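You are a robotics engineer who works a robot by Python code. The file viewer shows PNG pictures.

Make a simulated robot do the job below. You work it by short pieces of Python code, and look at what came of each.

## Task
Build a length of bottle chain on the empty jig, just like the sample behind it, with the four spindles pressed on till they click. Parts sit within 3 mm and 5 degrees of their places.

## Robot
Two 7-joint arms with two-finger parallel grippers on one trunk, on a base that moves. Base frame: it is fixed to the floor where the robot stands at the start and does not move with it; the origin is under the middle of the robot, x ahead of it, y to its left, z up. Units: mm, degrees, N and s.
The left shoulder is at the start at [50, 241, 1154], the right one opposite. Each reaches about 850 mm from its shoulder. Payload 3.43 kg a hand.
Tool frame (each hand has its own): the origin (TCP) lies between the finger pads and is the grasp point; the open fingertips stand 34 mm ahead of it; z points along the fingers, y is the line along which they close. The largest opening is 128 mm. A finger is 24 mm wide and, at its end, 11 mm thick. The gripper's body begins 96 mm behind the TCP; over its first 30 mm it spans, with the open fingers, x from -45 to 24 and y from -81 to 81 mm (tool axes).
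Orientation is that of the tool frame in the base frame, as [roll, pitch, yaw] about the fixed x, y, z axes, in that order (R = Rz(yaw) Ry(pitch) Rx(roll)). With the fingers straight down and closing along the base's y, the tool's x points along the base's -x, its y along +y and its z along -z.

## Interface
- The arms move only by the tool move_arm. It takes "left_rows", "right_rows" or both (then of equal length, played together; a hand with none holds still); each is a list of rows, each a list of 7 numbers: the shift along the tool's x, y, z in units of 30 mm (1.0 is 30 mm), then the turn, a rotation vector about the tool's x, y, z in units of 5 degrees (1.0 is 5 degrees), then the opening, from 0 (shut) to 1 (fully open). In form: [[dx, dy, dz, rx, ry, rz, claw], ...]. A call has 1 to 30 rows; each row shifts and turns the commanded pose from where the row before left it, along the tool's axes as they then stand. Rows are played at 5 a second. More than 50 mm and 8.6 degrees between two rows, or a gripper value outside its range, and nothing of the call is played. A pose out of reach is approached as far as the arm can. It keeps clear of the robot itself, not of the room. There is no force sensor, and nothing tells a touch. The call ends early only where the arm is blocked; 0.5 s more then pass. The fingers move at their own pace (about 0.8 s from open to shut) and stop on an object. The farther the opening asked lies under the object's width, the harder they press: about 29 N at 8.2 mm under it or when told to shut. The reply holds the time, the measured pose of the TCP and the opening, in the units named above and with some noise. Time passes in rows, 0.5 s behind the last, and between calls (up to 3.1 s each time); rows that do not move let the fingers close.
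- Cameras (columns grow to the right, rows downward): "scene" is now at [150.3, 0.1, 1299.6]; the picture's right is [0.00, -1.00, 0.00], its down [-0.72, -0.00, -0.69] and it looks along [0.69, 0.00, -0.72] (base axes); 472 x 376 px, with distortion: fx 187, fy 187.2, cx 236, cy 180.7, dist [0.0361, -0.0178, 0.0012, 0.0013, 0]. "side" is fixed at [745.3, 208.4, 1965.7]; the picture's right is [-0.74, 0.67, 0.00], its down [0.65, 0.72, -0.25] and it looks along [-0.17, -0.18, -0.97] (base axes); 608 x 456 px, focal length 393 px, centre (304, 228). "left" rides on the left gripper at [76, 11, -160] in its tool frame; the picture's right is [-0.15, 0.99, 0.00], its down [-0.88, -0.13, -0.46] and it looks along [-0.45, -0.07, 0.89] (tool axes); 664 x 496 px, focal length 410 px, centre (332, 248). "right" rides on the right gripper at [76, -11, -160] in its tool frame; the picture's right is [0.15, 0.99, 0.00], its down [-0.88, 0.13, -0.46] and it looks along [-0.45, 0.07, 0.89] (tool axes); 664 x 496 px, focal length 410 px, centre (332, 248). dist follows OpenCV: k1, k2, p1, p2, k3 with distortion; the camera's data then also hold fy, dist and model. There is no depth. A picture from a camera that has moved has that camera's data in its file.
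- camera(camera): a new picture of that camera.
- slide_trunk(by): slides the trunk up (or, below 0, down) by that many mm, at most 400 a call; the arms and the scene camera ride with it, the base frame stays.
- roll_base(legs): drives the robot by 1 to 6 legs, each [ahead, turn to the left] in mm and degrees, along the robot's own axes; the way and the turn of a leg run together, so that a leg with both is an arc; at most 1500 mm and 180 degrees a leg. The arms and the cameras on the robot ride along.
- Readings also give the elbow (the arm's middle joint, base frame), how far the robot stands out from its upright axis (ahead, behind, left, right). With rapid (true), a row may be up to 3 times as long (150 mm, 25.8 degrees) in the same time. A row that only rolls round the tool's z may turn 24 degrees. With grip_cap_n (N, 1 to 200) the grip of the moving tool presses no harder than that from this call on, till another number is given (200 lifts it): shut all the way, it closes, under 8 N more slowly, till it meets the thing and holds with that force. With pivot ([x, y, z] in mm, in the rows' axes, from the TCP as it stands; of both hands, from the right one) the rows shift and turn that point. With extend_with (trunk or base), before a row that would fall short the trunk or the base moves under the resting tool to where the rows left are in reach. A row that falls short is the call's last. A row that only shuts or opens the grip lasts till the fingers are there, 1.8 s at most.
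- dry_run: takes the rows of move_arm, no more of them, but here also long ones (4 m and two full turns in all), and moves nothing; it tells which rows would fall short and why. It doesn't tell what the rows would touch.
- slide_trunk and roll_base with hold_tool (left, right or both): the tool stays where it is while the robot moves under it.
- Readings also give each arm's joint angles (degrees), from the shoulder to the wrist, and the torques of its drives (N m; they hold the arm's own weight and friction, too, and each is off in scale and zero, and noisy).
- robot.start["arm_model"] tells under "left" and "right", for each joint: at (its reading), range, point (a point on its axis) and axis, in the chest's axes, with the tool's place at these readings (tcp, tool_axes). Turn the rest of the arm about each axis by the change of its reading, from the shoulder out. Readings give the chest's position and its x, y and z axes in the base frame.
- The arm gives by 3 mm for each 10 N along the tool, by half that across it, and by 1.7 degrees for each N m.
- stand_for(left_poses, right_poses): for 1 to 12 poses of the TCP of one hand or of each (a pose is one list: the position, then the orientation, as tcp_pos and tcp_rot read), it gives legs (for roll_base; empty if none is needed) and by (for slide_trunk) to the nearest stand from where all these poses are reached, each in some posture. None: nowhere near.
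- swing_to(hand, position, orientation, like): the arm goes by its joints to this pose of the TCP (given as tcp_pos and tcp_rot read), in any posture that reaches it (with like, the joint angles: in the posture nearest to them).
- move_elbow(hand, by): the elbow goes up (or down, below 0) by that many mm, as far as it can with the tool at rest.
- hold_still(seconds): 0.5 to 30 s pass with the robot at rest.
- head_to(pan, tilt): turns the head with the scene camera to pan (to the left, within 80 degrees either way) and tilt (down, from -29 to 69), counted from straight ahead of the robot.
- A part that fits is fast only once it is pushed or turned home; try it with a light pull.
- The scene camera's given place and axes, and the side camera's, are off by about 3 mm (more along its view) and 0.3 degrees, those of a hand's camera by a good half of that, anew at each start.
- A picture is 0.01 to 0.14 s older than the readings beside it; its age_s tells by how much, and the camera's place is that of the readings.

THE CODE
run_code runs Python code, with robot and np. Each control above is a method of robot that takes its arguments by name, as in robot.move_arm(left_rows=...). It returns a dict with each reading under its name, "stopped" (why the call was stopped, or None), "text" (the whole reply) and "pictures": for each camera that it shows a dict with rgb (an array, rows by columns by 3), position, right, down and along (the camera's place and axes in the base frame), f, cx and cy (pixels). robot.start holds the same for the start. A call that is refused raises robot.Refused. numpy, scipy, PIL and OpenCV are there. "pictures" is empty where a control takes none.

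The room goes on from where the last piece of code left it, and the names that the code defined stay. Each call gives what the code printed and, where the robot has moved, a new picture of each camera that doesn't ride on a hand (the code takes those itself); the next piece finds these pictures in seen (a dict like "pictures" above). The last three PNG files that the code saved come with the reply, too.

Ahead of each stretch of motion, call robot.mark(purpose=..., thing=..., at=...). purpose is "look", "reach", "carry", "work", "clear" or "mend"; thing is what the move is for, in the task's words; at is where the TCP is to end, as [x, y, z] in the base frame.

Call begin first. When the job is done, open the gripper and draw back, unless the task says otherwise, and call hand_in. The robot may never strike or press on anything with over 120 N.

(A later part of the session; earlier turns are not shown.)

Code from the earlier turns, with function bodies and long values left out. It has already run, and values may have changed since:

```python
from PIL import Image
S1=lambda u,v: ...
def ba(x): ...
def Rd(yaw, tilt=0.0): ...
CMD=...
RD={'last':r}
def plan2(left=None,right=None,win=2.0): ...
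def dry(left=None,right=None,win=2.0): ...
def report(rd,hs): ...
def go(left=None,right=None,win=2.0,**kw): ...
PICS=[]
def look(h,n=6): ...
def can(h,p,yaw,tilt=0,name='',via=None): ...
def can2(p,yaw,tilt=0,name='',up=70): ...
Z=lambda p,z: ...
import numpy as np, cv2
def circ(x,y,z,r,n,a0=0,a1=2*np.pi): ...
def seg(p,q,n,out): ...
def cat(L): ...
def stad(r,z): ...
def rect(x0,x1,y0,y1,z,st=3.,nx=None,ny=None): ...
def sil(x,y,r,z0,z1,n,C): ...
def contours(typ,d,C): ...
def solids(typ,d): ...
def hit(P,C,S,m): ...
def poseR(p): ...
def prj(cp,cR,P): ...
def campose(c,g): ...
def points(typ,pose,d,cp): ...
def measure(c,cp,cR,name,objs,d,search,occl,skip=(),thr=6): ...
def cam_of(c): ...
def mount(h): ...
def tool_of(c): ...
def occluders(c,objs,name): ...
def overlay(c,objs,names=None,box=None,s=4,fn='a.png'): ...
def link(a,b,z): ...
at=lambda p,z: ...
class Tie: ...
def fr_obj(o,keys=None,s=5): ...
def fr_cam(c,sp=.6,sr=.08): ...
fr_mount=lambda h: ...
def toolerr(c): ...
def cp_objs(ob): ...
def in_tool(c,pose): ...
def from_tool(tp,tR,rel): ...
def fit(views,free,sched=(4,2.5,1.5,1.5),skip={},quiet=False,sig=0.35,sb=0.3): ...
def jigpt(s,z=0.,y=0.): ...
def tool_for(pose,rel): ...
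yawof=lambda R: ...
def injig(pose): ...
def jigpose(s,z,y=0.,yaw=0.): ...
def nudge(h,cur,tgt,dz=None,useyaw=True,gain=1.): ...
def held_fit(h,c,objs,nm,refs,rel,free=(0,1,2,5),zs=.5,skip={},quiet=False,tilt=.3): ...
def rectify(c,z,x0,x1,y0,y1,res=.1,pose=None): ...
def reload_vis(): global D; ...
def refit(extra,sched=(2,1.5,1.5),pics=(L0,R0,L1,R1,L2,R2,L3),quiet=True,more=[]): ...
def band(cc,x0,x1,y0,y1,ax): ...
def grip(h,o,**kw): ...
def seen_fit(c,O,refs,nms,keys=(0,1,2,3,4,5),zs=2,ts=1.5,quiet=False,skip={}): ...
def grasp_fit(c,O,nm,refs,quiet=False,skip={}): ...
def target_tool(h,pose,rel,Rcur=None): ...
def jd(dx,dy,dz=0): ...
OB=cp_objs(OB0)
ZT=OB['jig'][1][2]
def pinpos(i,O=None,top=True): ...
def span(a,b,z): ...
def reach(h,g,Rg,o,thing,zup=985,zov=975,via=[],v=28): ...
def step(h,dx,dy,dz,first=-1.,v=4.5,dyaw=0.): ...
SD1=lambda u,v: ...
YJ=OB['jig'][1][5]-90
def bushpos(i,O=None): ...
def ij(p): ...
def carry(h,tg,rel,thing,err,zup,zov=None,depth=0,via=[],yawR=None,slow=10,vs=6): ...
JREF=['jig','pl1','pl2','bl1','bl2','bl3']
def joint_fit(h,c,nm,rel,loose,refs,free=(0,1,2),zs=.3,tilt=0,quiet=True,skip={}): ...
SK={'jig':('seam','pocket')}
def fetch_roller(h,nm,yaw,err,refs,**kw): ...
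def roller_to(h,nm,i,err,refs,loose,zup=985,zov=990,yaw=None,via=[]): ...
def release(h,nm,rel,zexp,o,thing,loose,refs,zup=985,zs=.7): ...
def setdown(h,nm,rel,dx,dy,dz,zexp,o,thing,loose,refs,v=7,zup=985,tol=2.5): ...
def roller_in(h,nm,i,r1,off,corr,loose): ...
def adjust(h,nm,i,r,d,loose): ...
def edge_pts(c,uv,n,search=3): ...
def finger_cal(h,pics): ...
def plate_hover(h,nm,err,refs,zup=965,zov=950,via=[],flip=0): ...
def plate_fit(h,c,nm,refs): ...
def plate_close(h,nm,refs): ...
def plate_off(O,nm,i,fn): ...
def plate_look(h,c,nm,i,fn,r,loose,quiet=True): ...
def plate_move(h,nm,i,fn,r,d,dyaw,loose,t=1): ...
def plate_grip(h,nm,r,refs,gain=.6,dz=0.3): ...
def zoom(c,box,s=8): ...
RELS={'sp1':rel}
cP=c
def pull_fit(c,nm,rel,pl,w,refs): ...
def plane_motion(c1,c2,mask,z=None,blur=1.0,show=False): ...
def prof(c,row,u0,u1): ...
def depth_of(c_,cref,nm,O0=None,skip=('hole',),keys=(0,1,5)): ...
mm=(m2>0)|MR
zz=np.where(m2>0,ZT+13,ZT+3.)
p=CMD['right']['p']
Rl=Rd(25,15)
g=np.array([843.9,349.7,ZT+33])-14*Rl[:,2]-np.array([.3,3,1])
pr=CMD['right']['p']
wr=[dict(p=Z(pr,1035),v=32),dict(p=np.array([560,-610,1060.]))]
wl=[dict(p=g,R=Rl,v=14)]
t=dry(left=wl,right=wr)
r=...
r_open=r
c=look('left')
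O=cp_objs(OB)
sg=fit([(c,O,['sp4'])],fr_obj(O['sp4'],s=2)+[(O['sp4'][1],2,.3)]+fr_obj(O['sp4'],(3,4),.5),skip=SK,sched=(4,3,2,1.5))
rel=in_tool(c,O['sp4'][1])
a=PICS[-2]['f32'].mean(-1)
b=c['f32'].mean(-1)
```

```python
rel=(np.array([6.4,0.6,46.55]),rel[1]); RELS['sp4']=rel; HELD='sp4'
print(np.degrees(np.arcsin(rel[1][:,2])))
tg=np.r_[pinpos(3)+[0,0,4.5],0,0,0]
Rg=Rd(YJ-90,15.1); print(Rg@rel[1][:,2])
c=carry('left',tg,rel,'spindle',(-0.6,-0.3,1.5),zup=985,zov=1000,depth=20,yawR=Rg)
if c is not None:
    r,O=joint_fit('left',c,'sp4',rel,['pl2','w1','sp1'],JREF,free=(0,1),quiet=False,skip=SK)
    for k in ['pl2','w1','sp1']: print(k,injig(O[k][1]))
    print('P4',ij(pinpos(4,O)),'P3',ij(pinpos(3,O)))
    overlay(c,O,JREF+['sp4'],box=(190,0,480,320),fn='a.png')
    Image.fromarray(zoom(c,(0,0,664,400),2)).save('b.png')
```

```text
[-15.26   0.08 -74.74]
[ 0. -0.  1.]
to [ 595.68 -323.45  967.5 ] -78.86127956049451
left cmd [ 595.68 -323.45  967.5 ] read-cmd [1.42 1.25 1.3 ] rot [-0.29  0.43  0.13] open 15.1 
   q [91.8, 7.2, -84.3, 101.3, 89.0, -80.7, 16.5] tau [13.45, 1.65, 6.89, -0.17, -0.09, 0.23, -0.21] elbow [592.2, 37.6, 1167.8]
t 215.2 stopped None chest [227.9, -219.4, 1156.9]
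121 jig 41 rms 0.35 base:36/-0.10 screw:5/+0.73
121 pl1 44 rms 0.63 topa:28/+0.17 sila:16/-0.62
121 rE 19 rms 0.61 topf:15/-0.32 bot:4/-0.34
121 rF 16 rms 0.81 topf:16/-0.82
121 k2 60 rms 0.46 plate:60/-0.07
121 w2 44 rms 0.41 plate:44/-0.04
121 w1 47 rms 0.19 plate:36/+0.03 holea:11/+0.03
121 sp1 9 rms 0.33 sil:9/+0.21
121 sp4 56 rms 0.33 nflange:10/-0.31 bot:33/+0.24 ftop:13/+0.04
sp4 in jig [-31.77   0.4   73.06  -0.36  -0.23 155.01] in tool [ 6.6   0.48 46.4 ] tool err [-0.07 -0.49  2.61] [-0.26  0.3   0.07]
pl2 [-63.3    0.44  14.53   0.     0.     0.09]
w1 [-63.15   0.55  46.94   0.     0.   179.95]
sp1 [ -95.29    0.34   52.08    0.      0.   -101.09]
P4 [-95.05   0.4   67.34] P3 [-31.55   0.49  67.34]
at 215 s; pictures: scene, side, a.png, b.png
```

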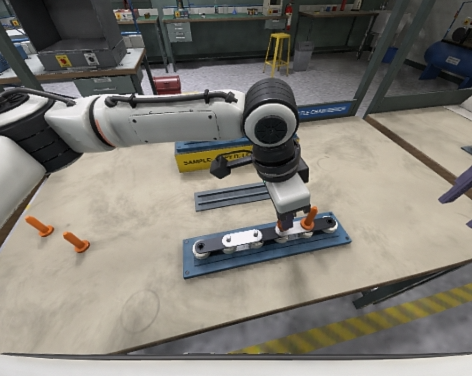

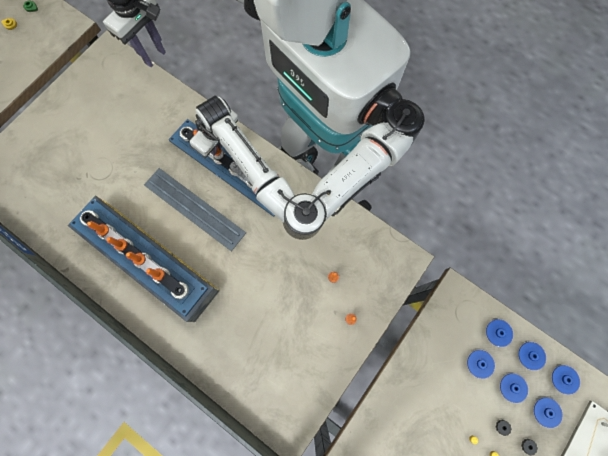

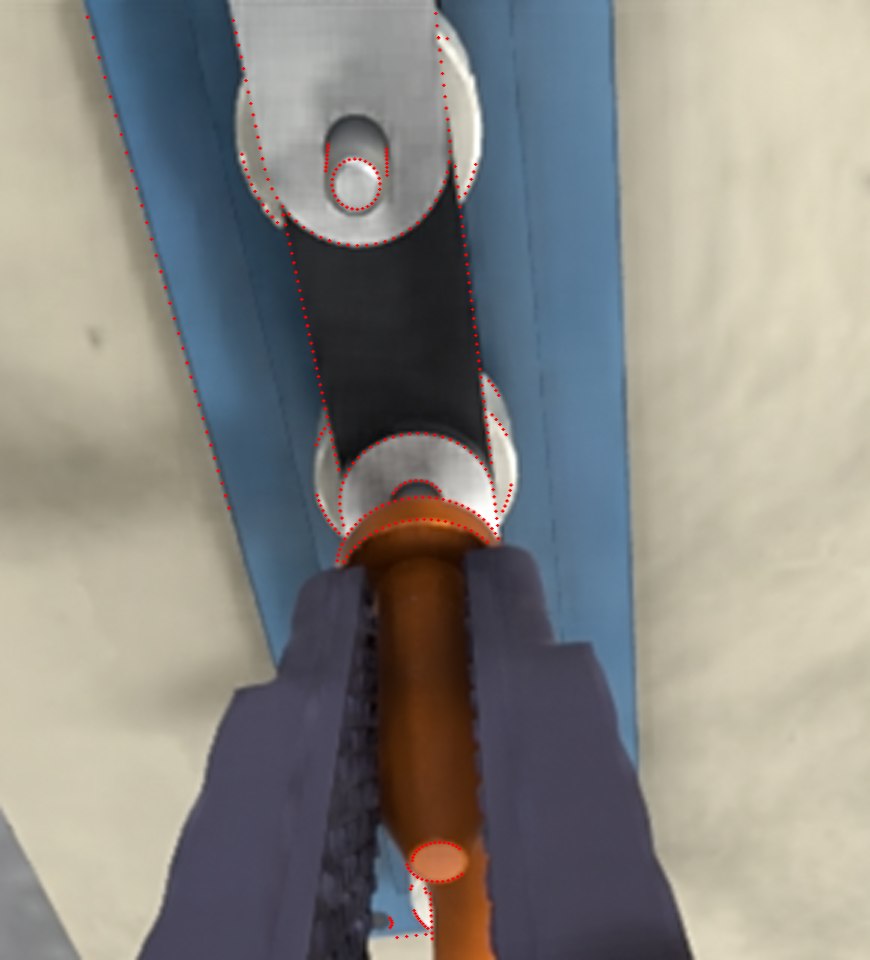

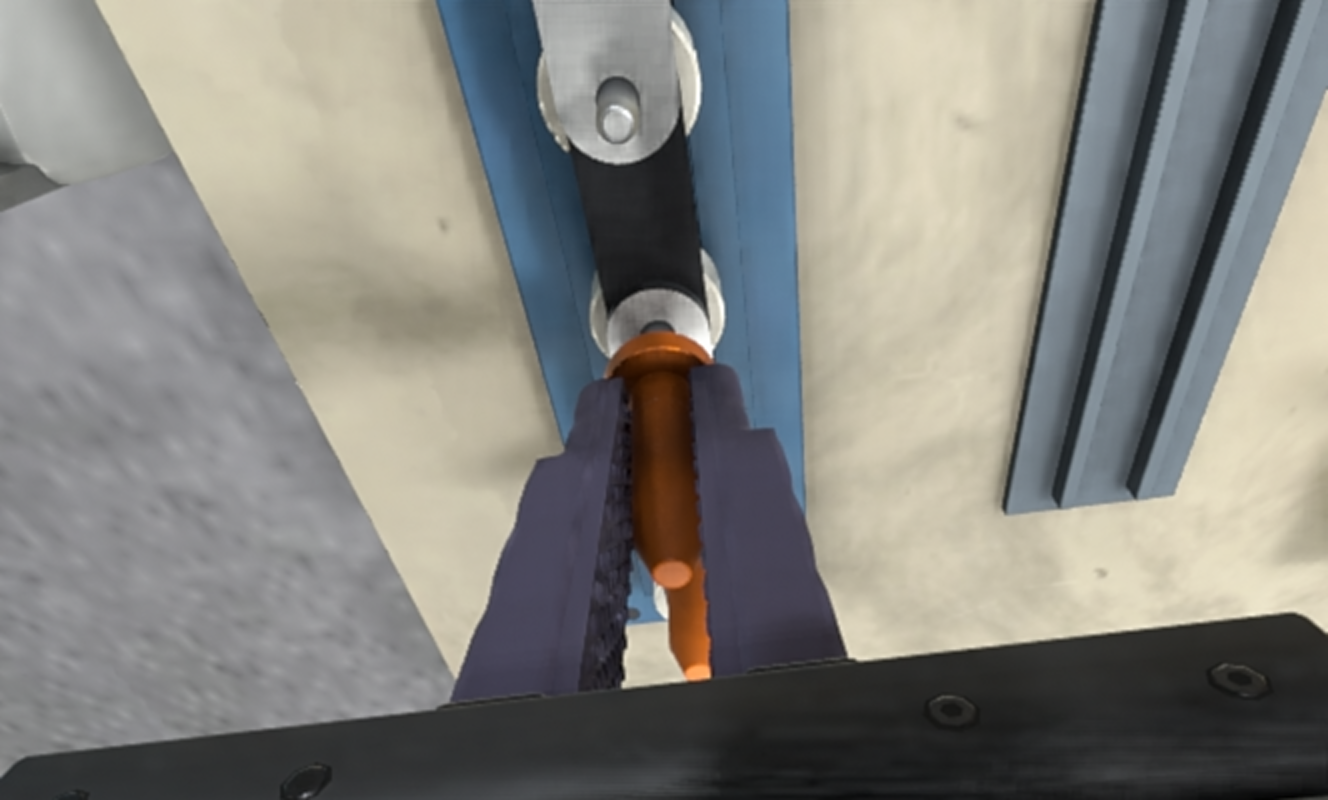

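```python
p=CMD['left']['p']; robot.mark(purpose='carry',thing='spindle',at=[float(x) for x in p+jd(.2,0,-21.5)])
c=step('left',.2,.05,-11)
r,O=joint_fit('left',c,'sp4',rel,['pl2','w1','sp1'],JREF,free=(0,1,2),zs=.5,quiet=True,skip=SK)
for k in ['pl2','w1']: print(k,injig(O[k][1]))
overlay(c,O,JREF+['sp4'],box=(190,0,480,320),fn='a.png')
```

```text
left cmd [ 595.59 -323.26  956.5 ] read-cmd [0.11 0.56 1.9 ] rot [-0.25  0.24  0.18] open 15.1 
   q [90.7, 7.4, -85.3, 101.9, 87.6, -79.8, 16.7] tau [13.06, 1.55, 6.88, -0.21, 0.21, 0.02, -0.28] elbow [589.9, 38.5, 1160.4]
t 216.5 stopped None chest [227.9, -219.4, 1156.9]
sp4 in jig [-31.05   0.67  61.51  -0.35  -0.33 155.06] in tool [ 6.69  0.58 46.19] tool err [-0.44 -0.1   1.87] [-0.37  0.32  0.07]
pl2 [-63.3    0.44  14.53   0.     0.     0.09]
w1 [ -63.06    0.67   46.94    0.      0.   -179.99]
at 216 s; pictures: scene, side, a.png
```

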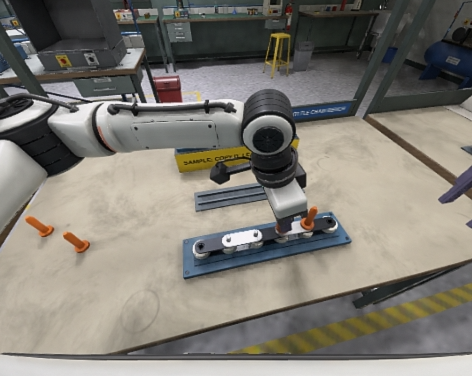

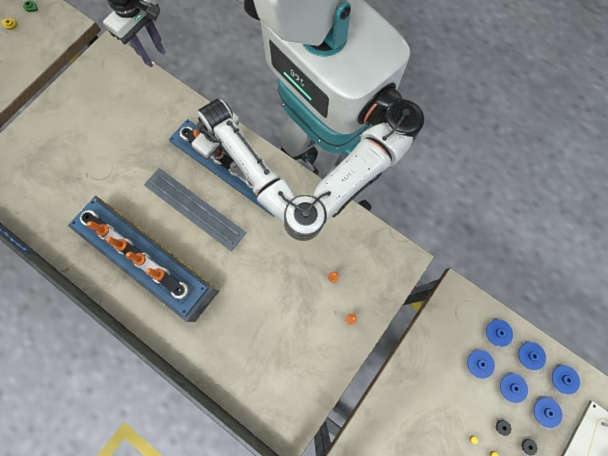

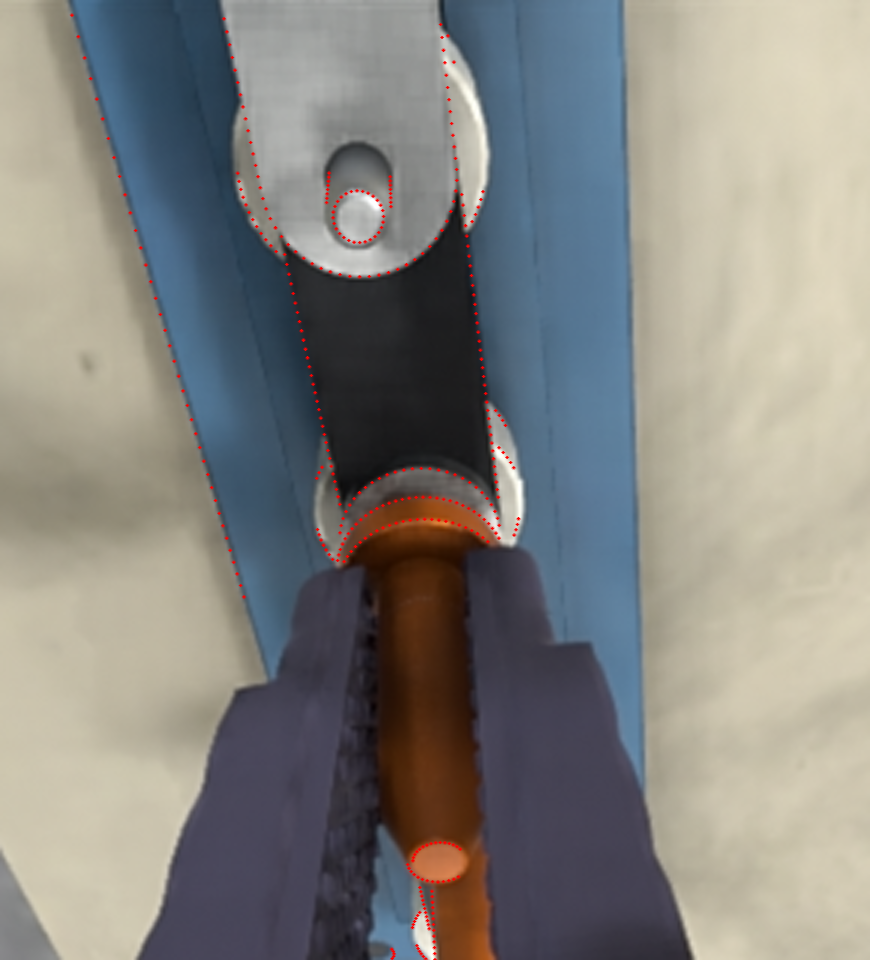

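```python
p=CMD['left']['p']; robot.mark(purpose='work',thing='spindle',at=[float(x) for x in p+jd(-.3,0,-10.2)])
go(left=[dict(p=p+jd(-.3,-.1,-7),v=5),dict(p=p+jd(-.9,-.1,-17),v=3)],win=0); c=look('left'); cP=c
r,O=joint_fit('left',c,'sp4',rel,['pl2','w1','sp1'],JREF,free=(0,1,2),zs=2,quiet=False,skip=SK)
for k in ['pl2','w1']: print(k,injig(O[k][1]))
overlay(c,O,JREF+['sp4'],box=(190,0,480,320),fn='a.png')
Image.fromarray(zoom(c,(0,0,664,400),2)).save('b.png')
```

```text
left cmd [ 595.86 -324.13  939.5 ] read-cmd [-0.26  1.43  8.3 ] rot [0.08 0.11 0.14] open 15.1 
   q [89.8, 7.1, -86.2, 101.7, 86.3, -79.4, 16.8] tau [8.32, 1.66, 1.73, 0.02, -0.01, -0.21, -0.28] elbow [592.2, 34.8, 1154.6]
t 217.7 stopped None chest [228.1, -218.8, 1156.5]
123 jig 37 rms 0.18 base:37/-0.14
123 pl1 43 rms 0.73 topa:27/+0.11 sila:16/-1.24
123 rF 18 rms 0.73 topf:18/-0.70
123 k2 63 rms 0.44 plate:63/-0.13
123 w2 50 rms 0.37 plate:48/+0.06 holeb:2/-0.34
123 k1 17 rms 0.47 plate:17/+0.50
123 sp1 18 rms 0.83 flange:3/+0.33 sil:15/+0.70
123 sp4 57 rms 0.47 nflange:12/+0.01 bot:32/-0.01 ftop:13/-0.06
sp4 in jig [-30.95   0.33  52.18  -0.09   0.05 155.02] in tool [ 6.87  0.64 45.92] tool err [-0.67  0.42  9.35] [-0.06 -0.    0.07]
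pl2 [-63.3    0.44  14.53   0.     0.     0.09]
w1 [ -63.42    0.77   46.94    0.      0.   -179.93]
at 218 s; pictures: scene, side, a.png, b.png
```

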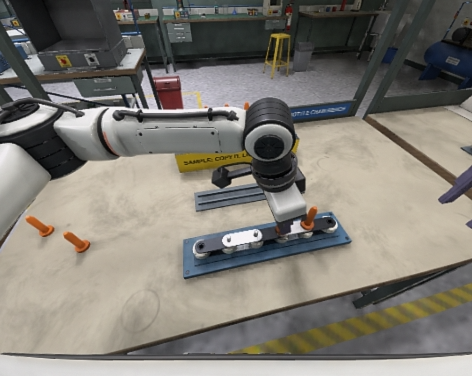

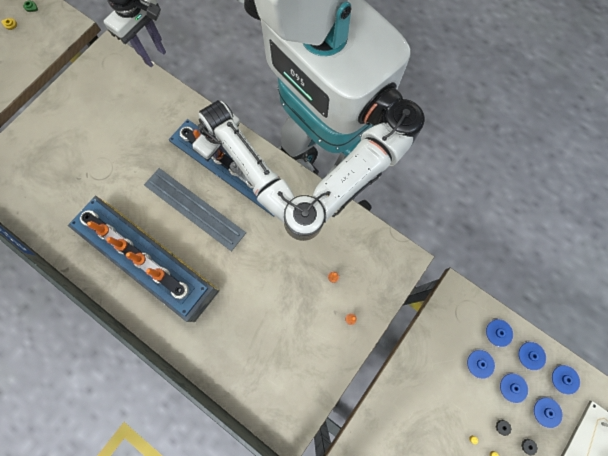

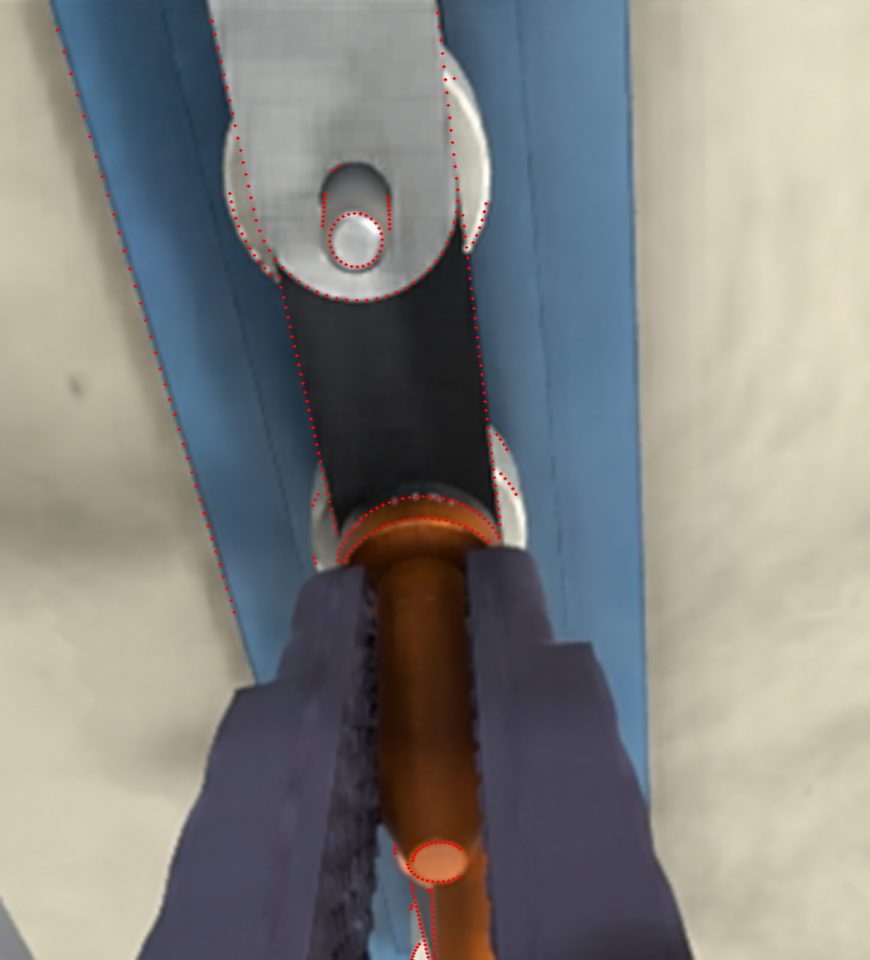

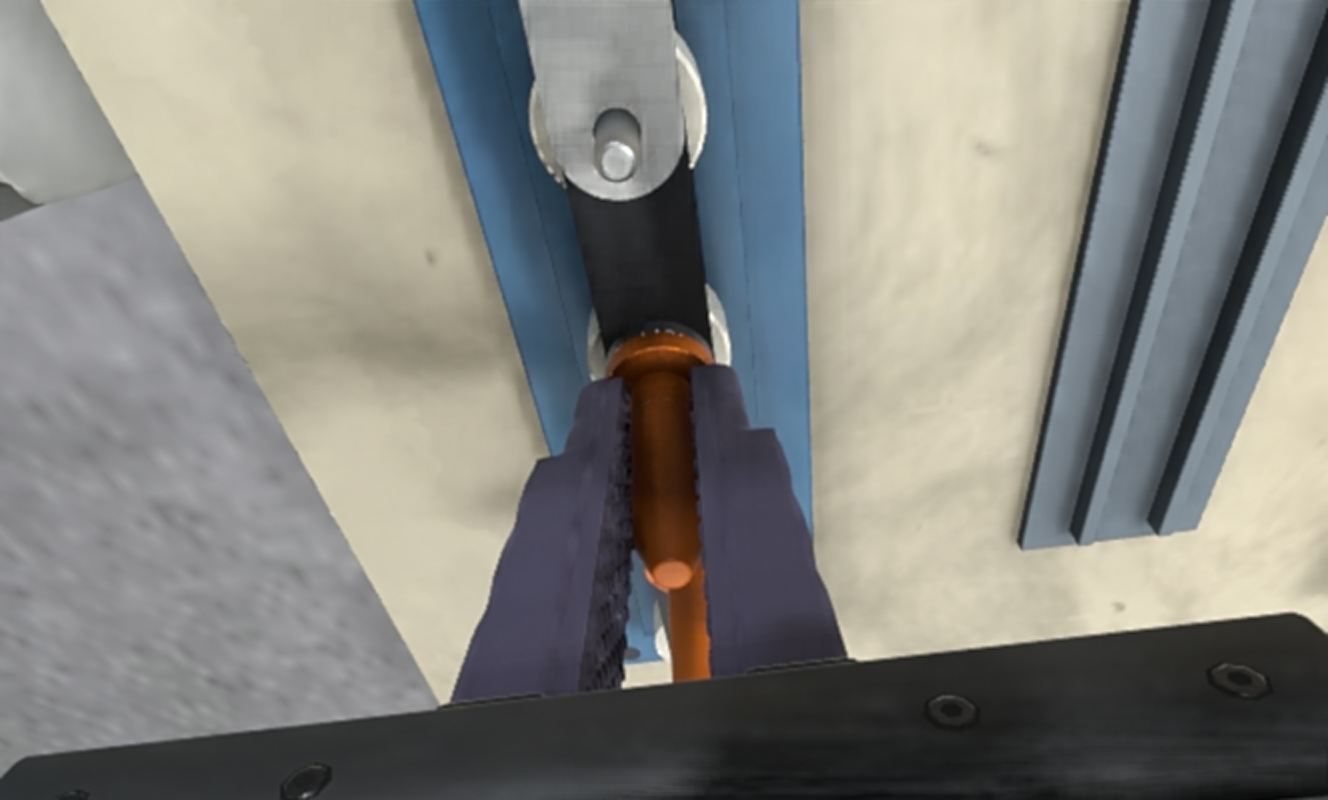

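```python
p=CMD['left']['p']; pp=p.copy(); q=Z(p+jd(.8,0),952.5); robot.mark(purpose='work',thing='spindle',at=[float(x) for x in q])
go(left=[dict(p=q,v=3.3)],win=0); c=look('left')
mL=np.zeros((496,664),np.uint8)
cv2.fillPoly(mL,[np.array([[50,6],[195,6],[255,230],[235,300],[205,310]]),np.array([[410,6],[658,6],[658,130],[610,280],[420,300]])],1)
mL2=np.zeros((496,664),np.uint8)
cv2.fillPoly(mL2,[np.array([[200,6],[240,6],[280,200],[262,215]]),np.array([[370,6],[409,6],[412,220],[380,180]])],1)
mmL=(mL>0)|(mL2>0); zzL=np.where(mL2>0,ZT+13,ZT+3.)
plane_motion(cP,c,mmL,z=zzL)
def cmp2(c1,c2,box=(270,20,430,340)):
    Image.fromarray(np.hstack([zoom(c1,box,4),zoom(c2,box,4)])).save('b.png')
    a=c1['f32'].mean(-1); b=c2['f32'].mean(-1)
    Image.fromarray(cv2.resize(np.clip(np.stack([a,b,b],-1),0,255).astype(np.uint8)[:345,200:620],None,fx=3,fy=3,interpolation=cv2.INTER_CUBIC)).save('a.png')
cmp2(cP,c)
```

```text
left cmd [ 595.71 -323.34  952.5 ] read-cmd [ 0.89  0.84 -1.5 ] rot [0.35 0.27 0.21] open 15.1 
   q [90.0, 7.0, -85.9, 101.5, 86.9, -79.9, 16.7] tau [16.47, 1.44, 10.45, -0.18, -0.1, 0.66, -0.22] elbow [592.6, 37.3, 1155.7]
t 218.8 stopped None chest [230.5, -219.4, 1157.1]
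123 -> 124 tool move [ 0.14 -0.38  1.15] rot [0.41 0.26 0.05] rms 0.0077 of 0.1152 read move [1.  0.2 3.2]
at 219 s; pictures: scene, side, b.png, a.png
```

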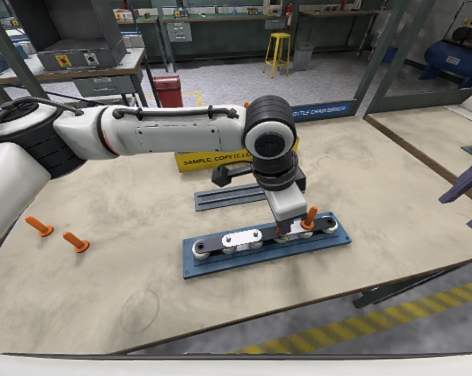

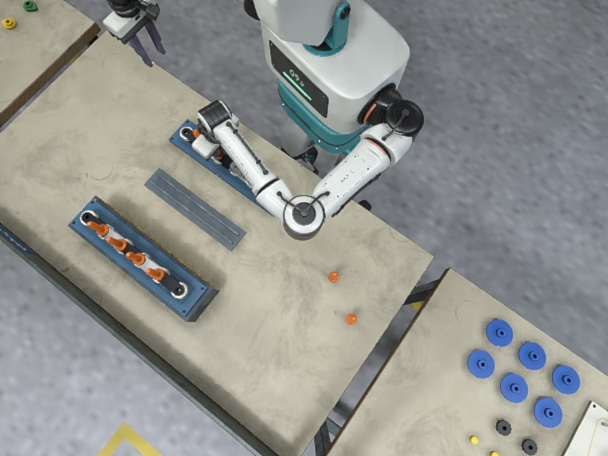

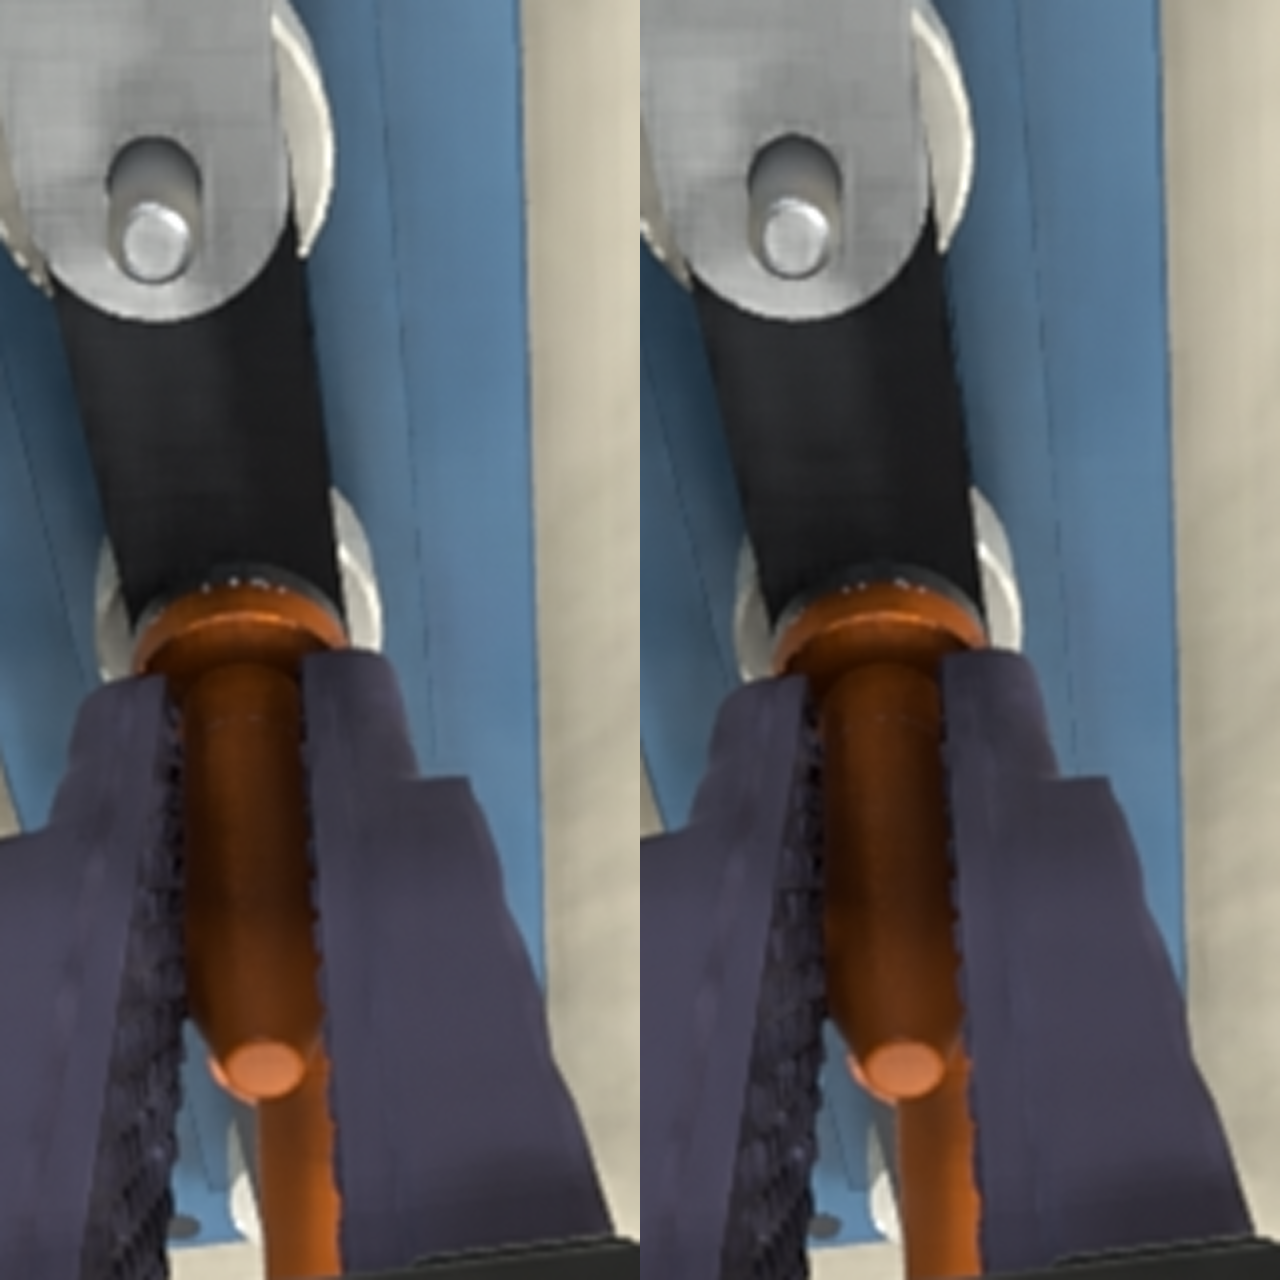

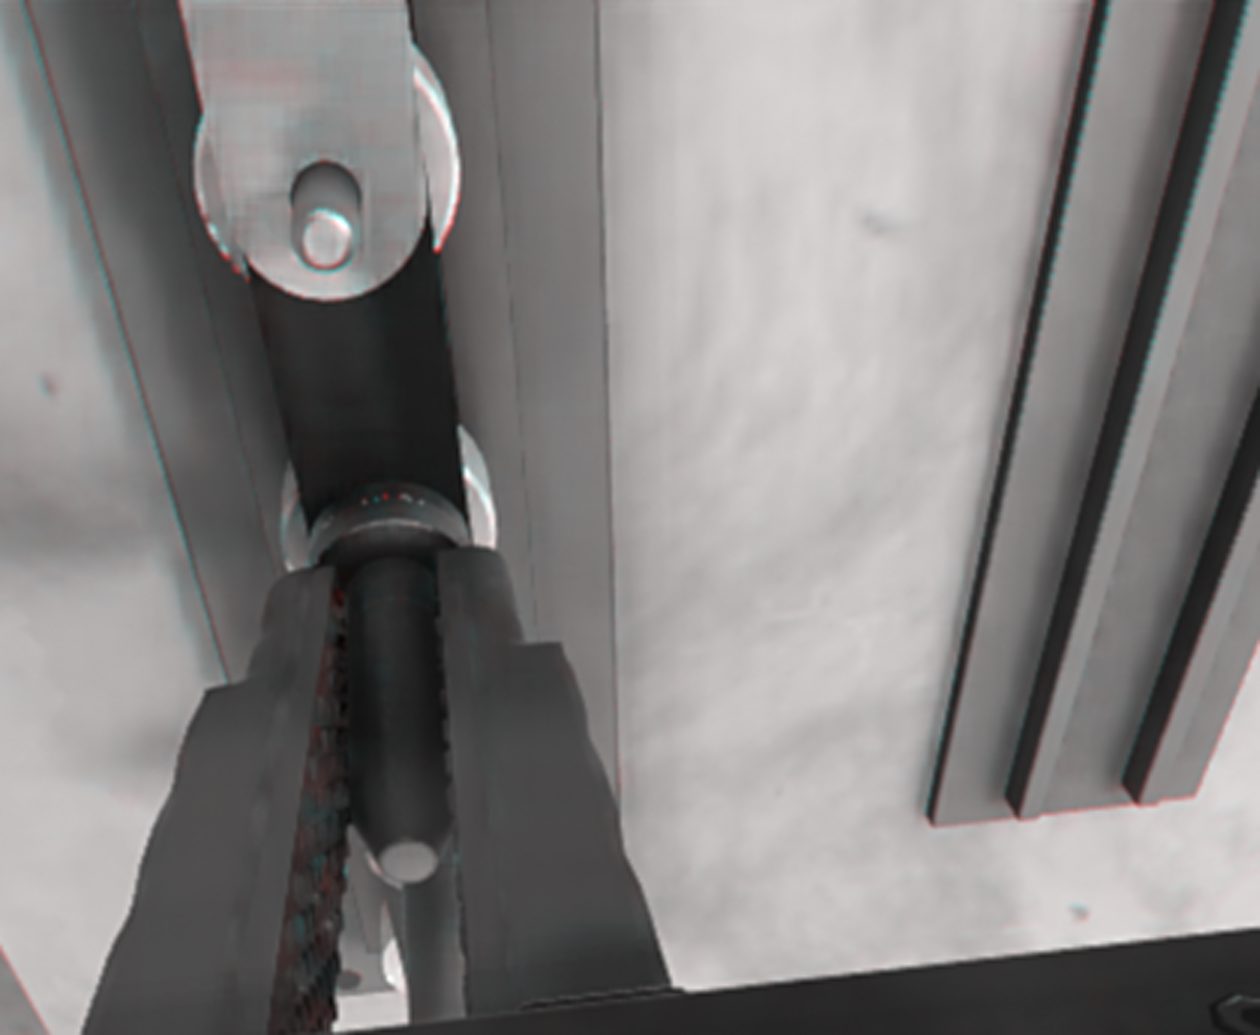

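```python
p=CMD['left']['p']; robot.mark(purpose='work',thing='spindle',at=[float(p[0]),float(p[1]),948.])
go(left=[dict(p=Z(p+jd(-.3,0),945.),v=3.8)],win=0); c=look('left')
plane_motion(cP,c,mmL,z=zzL)
c=release('left','sp4',rel,51.9,40,'spindle',['pl2','w1','sp1'],JREF,zup=1000,zs=1.5)
for k in['pl2','w1','sp1']: print(k,injig(OB[k][1]))
```

```text
left cmd [ 595.76 -323.64  945.  ] read-cmd [0.54 1.24 2.3 ] rot [-0.02  0.09  0.14] open 15.1 
   q [89.7, 7.2, -86.0, 101.8, 86.3, -79.5, 16.7] tau [13.07, 1.56, 6.5, -0.63, -0.12, 0.33, -0.23] elbow [591.6, 36.1, 1155.1]
t 219.5 stopped None chest [230.0, -219.1, 1156.4]
123 -> 125 tool move [ 0.26 -0.03  0.05] rot [ 0.08  0.12 -0.02] rms 0.0056 of 0.1152 read move [ 0.7  0.3 -0.5]
left cmd [ 595.76 -323.64  945.  ] read-cmd [0.74 0.54 2.4 ] rot [-0.02  0.09  0.14] open 40.2 
   q [89.6, 7.2, -86.2, 101.8, 86.1, -79.4, 16.8] tau [13.43, 1.14, 7.49, -0.43, 0.07, 0.18, -0.22] elbow [591.6, 36.1, 1155.1]
t 220.3 stopped None chest [230.2, -219.2, 1156.1]
placed sp4 [-31.16   0.44  52.24   0.     0.   155.02]
pl2 [-63.3    0.44  14.53   0.     0.     0.09]
w1 [-63.42   0.48  46.94   0.     0.   179.99]
sp1 [ -94.98    0.32   52.08    0.      0.   -101.09]
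at 220 s; pictures: scene, side, b.png
```

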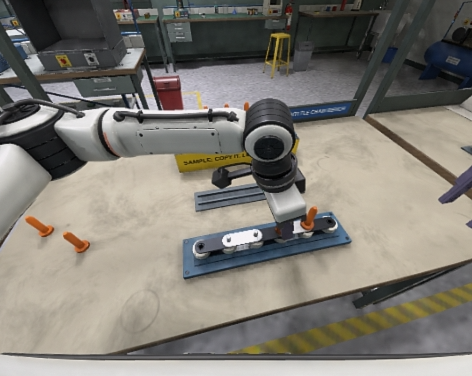

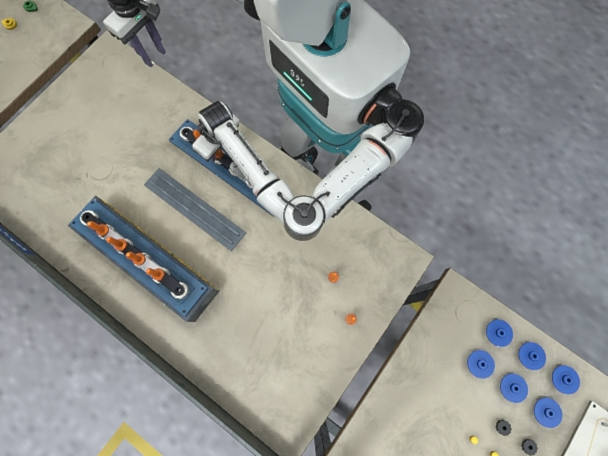

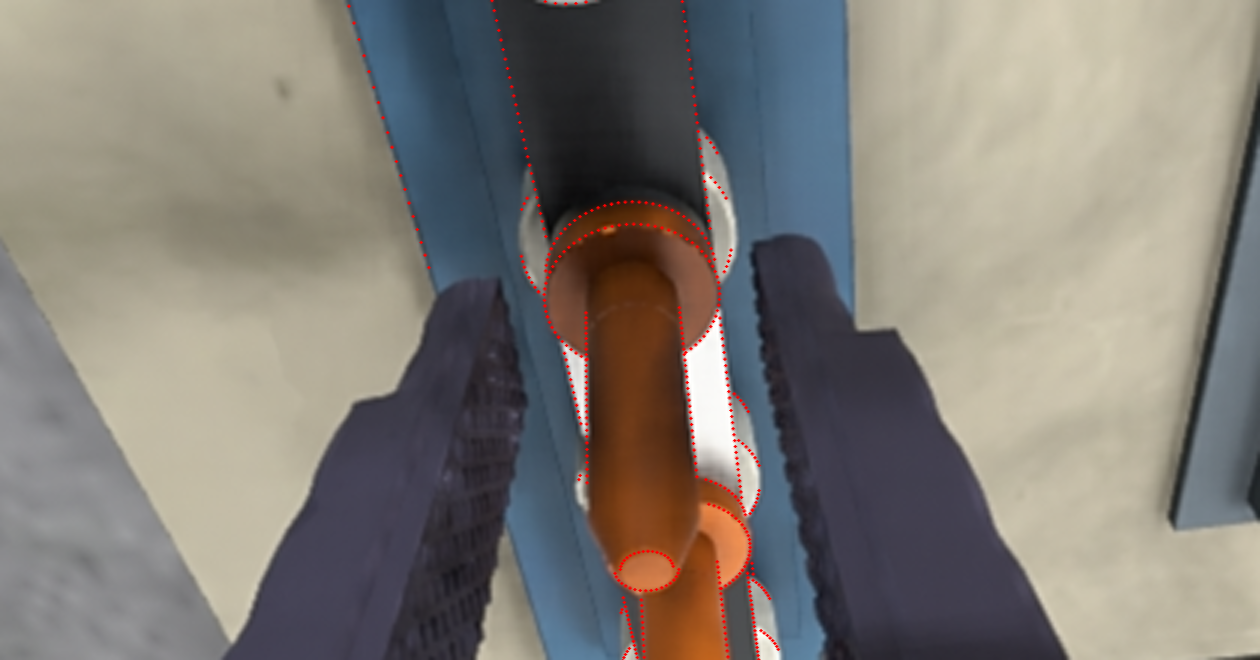

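```python
JREF.append('sp4')
def fetch_sp(nm,yaw,err=(0,0,1.)):
    p0=CMD['left']['p']; g=np.r_[OB[nm][1][:2],ZT+44.]-np.array(err); Rg=Rd(yaw)
    w=[dict(p=p0+jd(20,0,40),v=28),dict(p=p0+jd(60,0,55),v=40),dict(p=Z(g,975),R=Rg,o=38),dict(p=g,v=24)]
    t=dry(left=w)
    if 'every row' not in t['text']: return None
    robot.mark(purpose='reach',thing='spindle',at=[float(x) for x in g])
    go(left=w); c=look('left')
    O=cp_objs(OB); c['d']=np.zeros(6)
    sg=fit([(c,O,[nm])],fr_obj(O[nm],s=5)+[(O[nm][1],2,1.)],skip=SK,sched=(8,5,3,1.5))
    r=in_tool(c,O[nm][1]); print(O[nm][1],r[0],sg)
    overlay(c,O,[nm],box=(230,130,450,300),fn='a.png')
    return c,r
c,r_open=fetch_sp('sp3',-10)
```

```text
20 rows: every row is in reach
left cmd [631.4  275.5  893.73] read-cmd [-0.5   1.6  -0.13] rot [-0.16  0.23  0.1 ] open 38.2 
   q [77.9, 84.1, -81.4, 97.0, 88.6, -86.8, 3.6] tau [8.07, 4.66, 6.77, 0.62, 0.05, -0.1, -0.21] elbow [335.6, 327.2, 1147.2]
t 224.7 stopped None chest [229.1, -219.0, 1156.7]
127 sp3 172 rms 0.39 flange:28/+0.47 nflange:35/-0.02 bot:33/+0.03 sil:59/-0.11 ftop:17/-0.16
[631.65 273.14 850.58   0.     0.     0.  ] [ 1.32 -0.41 45.14] [0.26 0.1  0.6 ]
at 225 s; pictures: scene, side, a.png
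```

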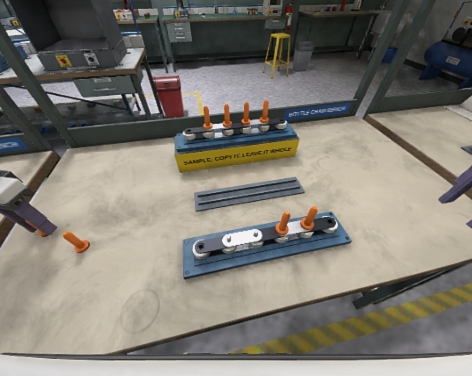

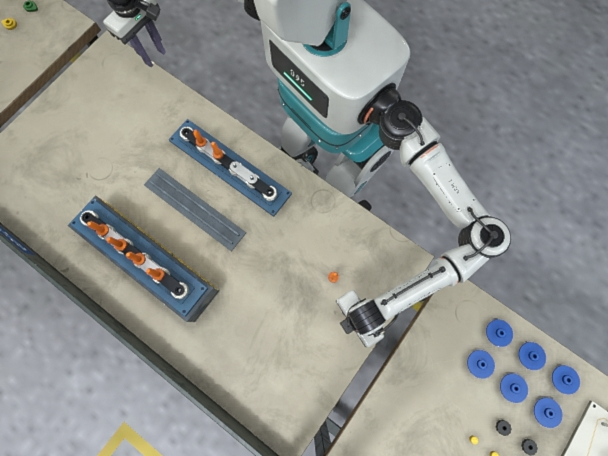

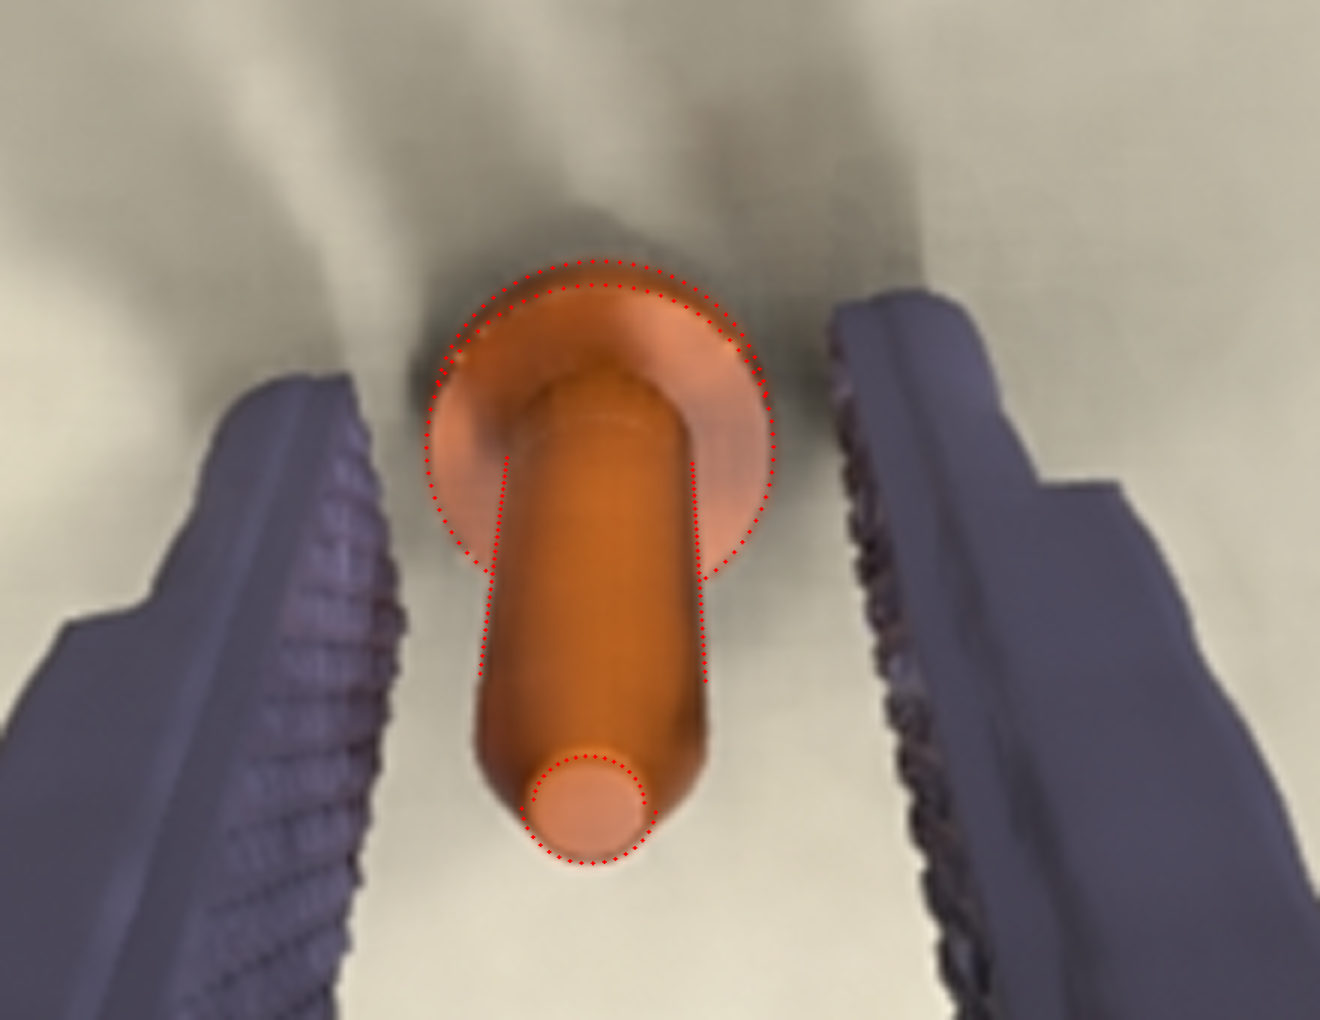

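```python
def close_sp(nm,r_open):
    grip('left',3); c=look('left'); c['d']=np.zeros(6)
    O=cp_objs(OB); O[nm][1][:]=from_tool(*tool_of(c),(np.r_[r_open[0][0],.55,r_open[0][2]],r_open[1]))
    sg=fit([(c,O,[nm])],fr_obj(O[nm],s=2)+[(O[nm][1],2,.2)]+fr_obj(O[nm],(3,4),.5),skip=SK,sched=(4,3,2,1.5))
    rel=in_tool(c,O[nm][1]); print(O[nm][1],rel[0],np.degrees(np.arcsin(rel[1][:2,2])),sg)
    overlay(c,O,[nm],box=(230,130,450,320),fn='c.png'); return rel
rel=close_sp('sp3',r_open); RELS['sp3']=rel; HELD='sp3'
ok=abs(RD['last']['left_opening']-15.1)<1 and np.abs(np.degrees(np.arcsin(rel[1][:2,2]))).max()<1.2
if ok:
    tg=np.r_[pinpos(2)+[0,0,4.],0,0,0]
    c=carry('left',tg,rel,'spindle',(-0.3,-0.4,2.0),zup=995,zov=1000,depth=20,yawR=Rd(YJ-90))
    if c is not None:
        r,O=joint_fit('left',c,'sp3',rel,['pl1','w2'],JREF,free=(0,1),quiet=False,skip=SK)
        for k in ['pl1','w2']: print(k,injig(O[k][1]))
        print('P2',ij(pinpos(2,O)),'P1',ij(pinpos(1,O)))
        overlay(c,O,JREF+['sp3'],box=(190,0,480,320),fn='a.png')
        Image.fromarray(zoom(c,(0,0,664,400),2)).save('b.png')
```

```text
left cmd [631.4  275.5  893.73] read-cmd [-0.6   1.7  -0.03] rot [-0.16  0.23  0.1 ] open 15.2 
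   q [77.9, 84.1, -81.3, 97.0, 88.6, -86.8, 3.7] tau [8.47, 3.33, 6.91, 0.26, 0.08, -0.05, -0.21] elbow [335.6, 327.2, 1147.2]
t 225.4 stopped None chest [229.0, -219.1, 1156.7]
128 sp3 54 rms 0.36 nflange:14/-0.35 bot:22/+0.19 ftop:18/-0.16
[631.72 274.21 850.58  -0.04   0.16   0.01] [ 1.32  0.61 45.13] [-0.2  -0.17] [0.17 0.22 0.2  0.22 0.21]
to [ 584.49 -268.23  965.02] -78.86127956049451
left cmd [ 584.49 -268.23  965.02] read-cmd [-0.79 -1.47  1.18] rot [-0.1  -0.02  0.16] open 15.1 
   q [93.8, 5.9, -84.2, 100.0, 94.8, -95.3, 16.4] tau [13.15, 2.5, 6.86, -0.52, 0.02, -0.03, -0.23] elbow [592.4, 31.8, 1174.2]
t 229.7 stopped None chest [228.8, -218.5, 1151.3]
129 jig 29 rms 0.16 base:29/-0.11
129 pl1 44 rms 0.73 topb:28/+0.27 silb:16/-1.13
129 rA 10 rms 0.80 topf:10/-0.87
129 k3 19 rms 0.25 plate:19/-0.08
129 w2 93 rms 0.31 plate:93/-0.07
129 w1 14 rms 0.20 plate:14/-0.18
129 sp4 42 rms 0.48 flange:14/+0.06 nflange:2/+1.50 bot:1/+0.25 sil:25/+0.35
129 sp3 50 rms 0.46 nflange:10/-0.39 bot:22/+0.15 ftop:18/-0.07
sp3 in jig [  29.92    0.99   72.06    0.14    0.01 -170.11] in tool [ 1.23  0.6  45.14] tool err [-0.4  -2.22  2.74] [-0.17 -0.01  0.  ]
pl1 [63.81  0.16 14.53  0.    0.   -0.66]
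w2 [ 63.47   0.34  46.53   0.     0.   179.56]
P2 [32.06  0.52 67.34] P1 [95.56 -0.21 67.34]
at 230 s; pictures: scene, side, c.png, a.png, b.png
```

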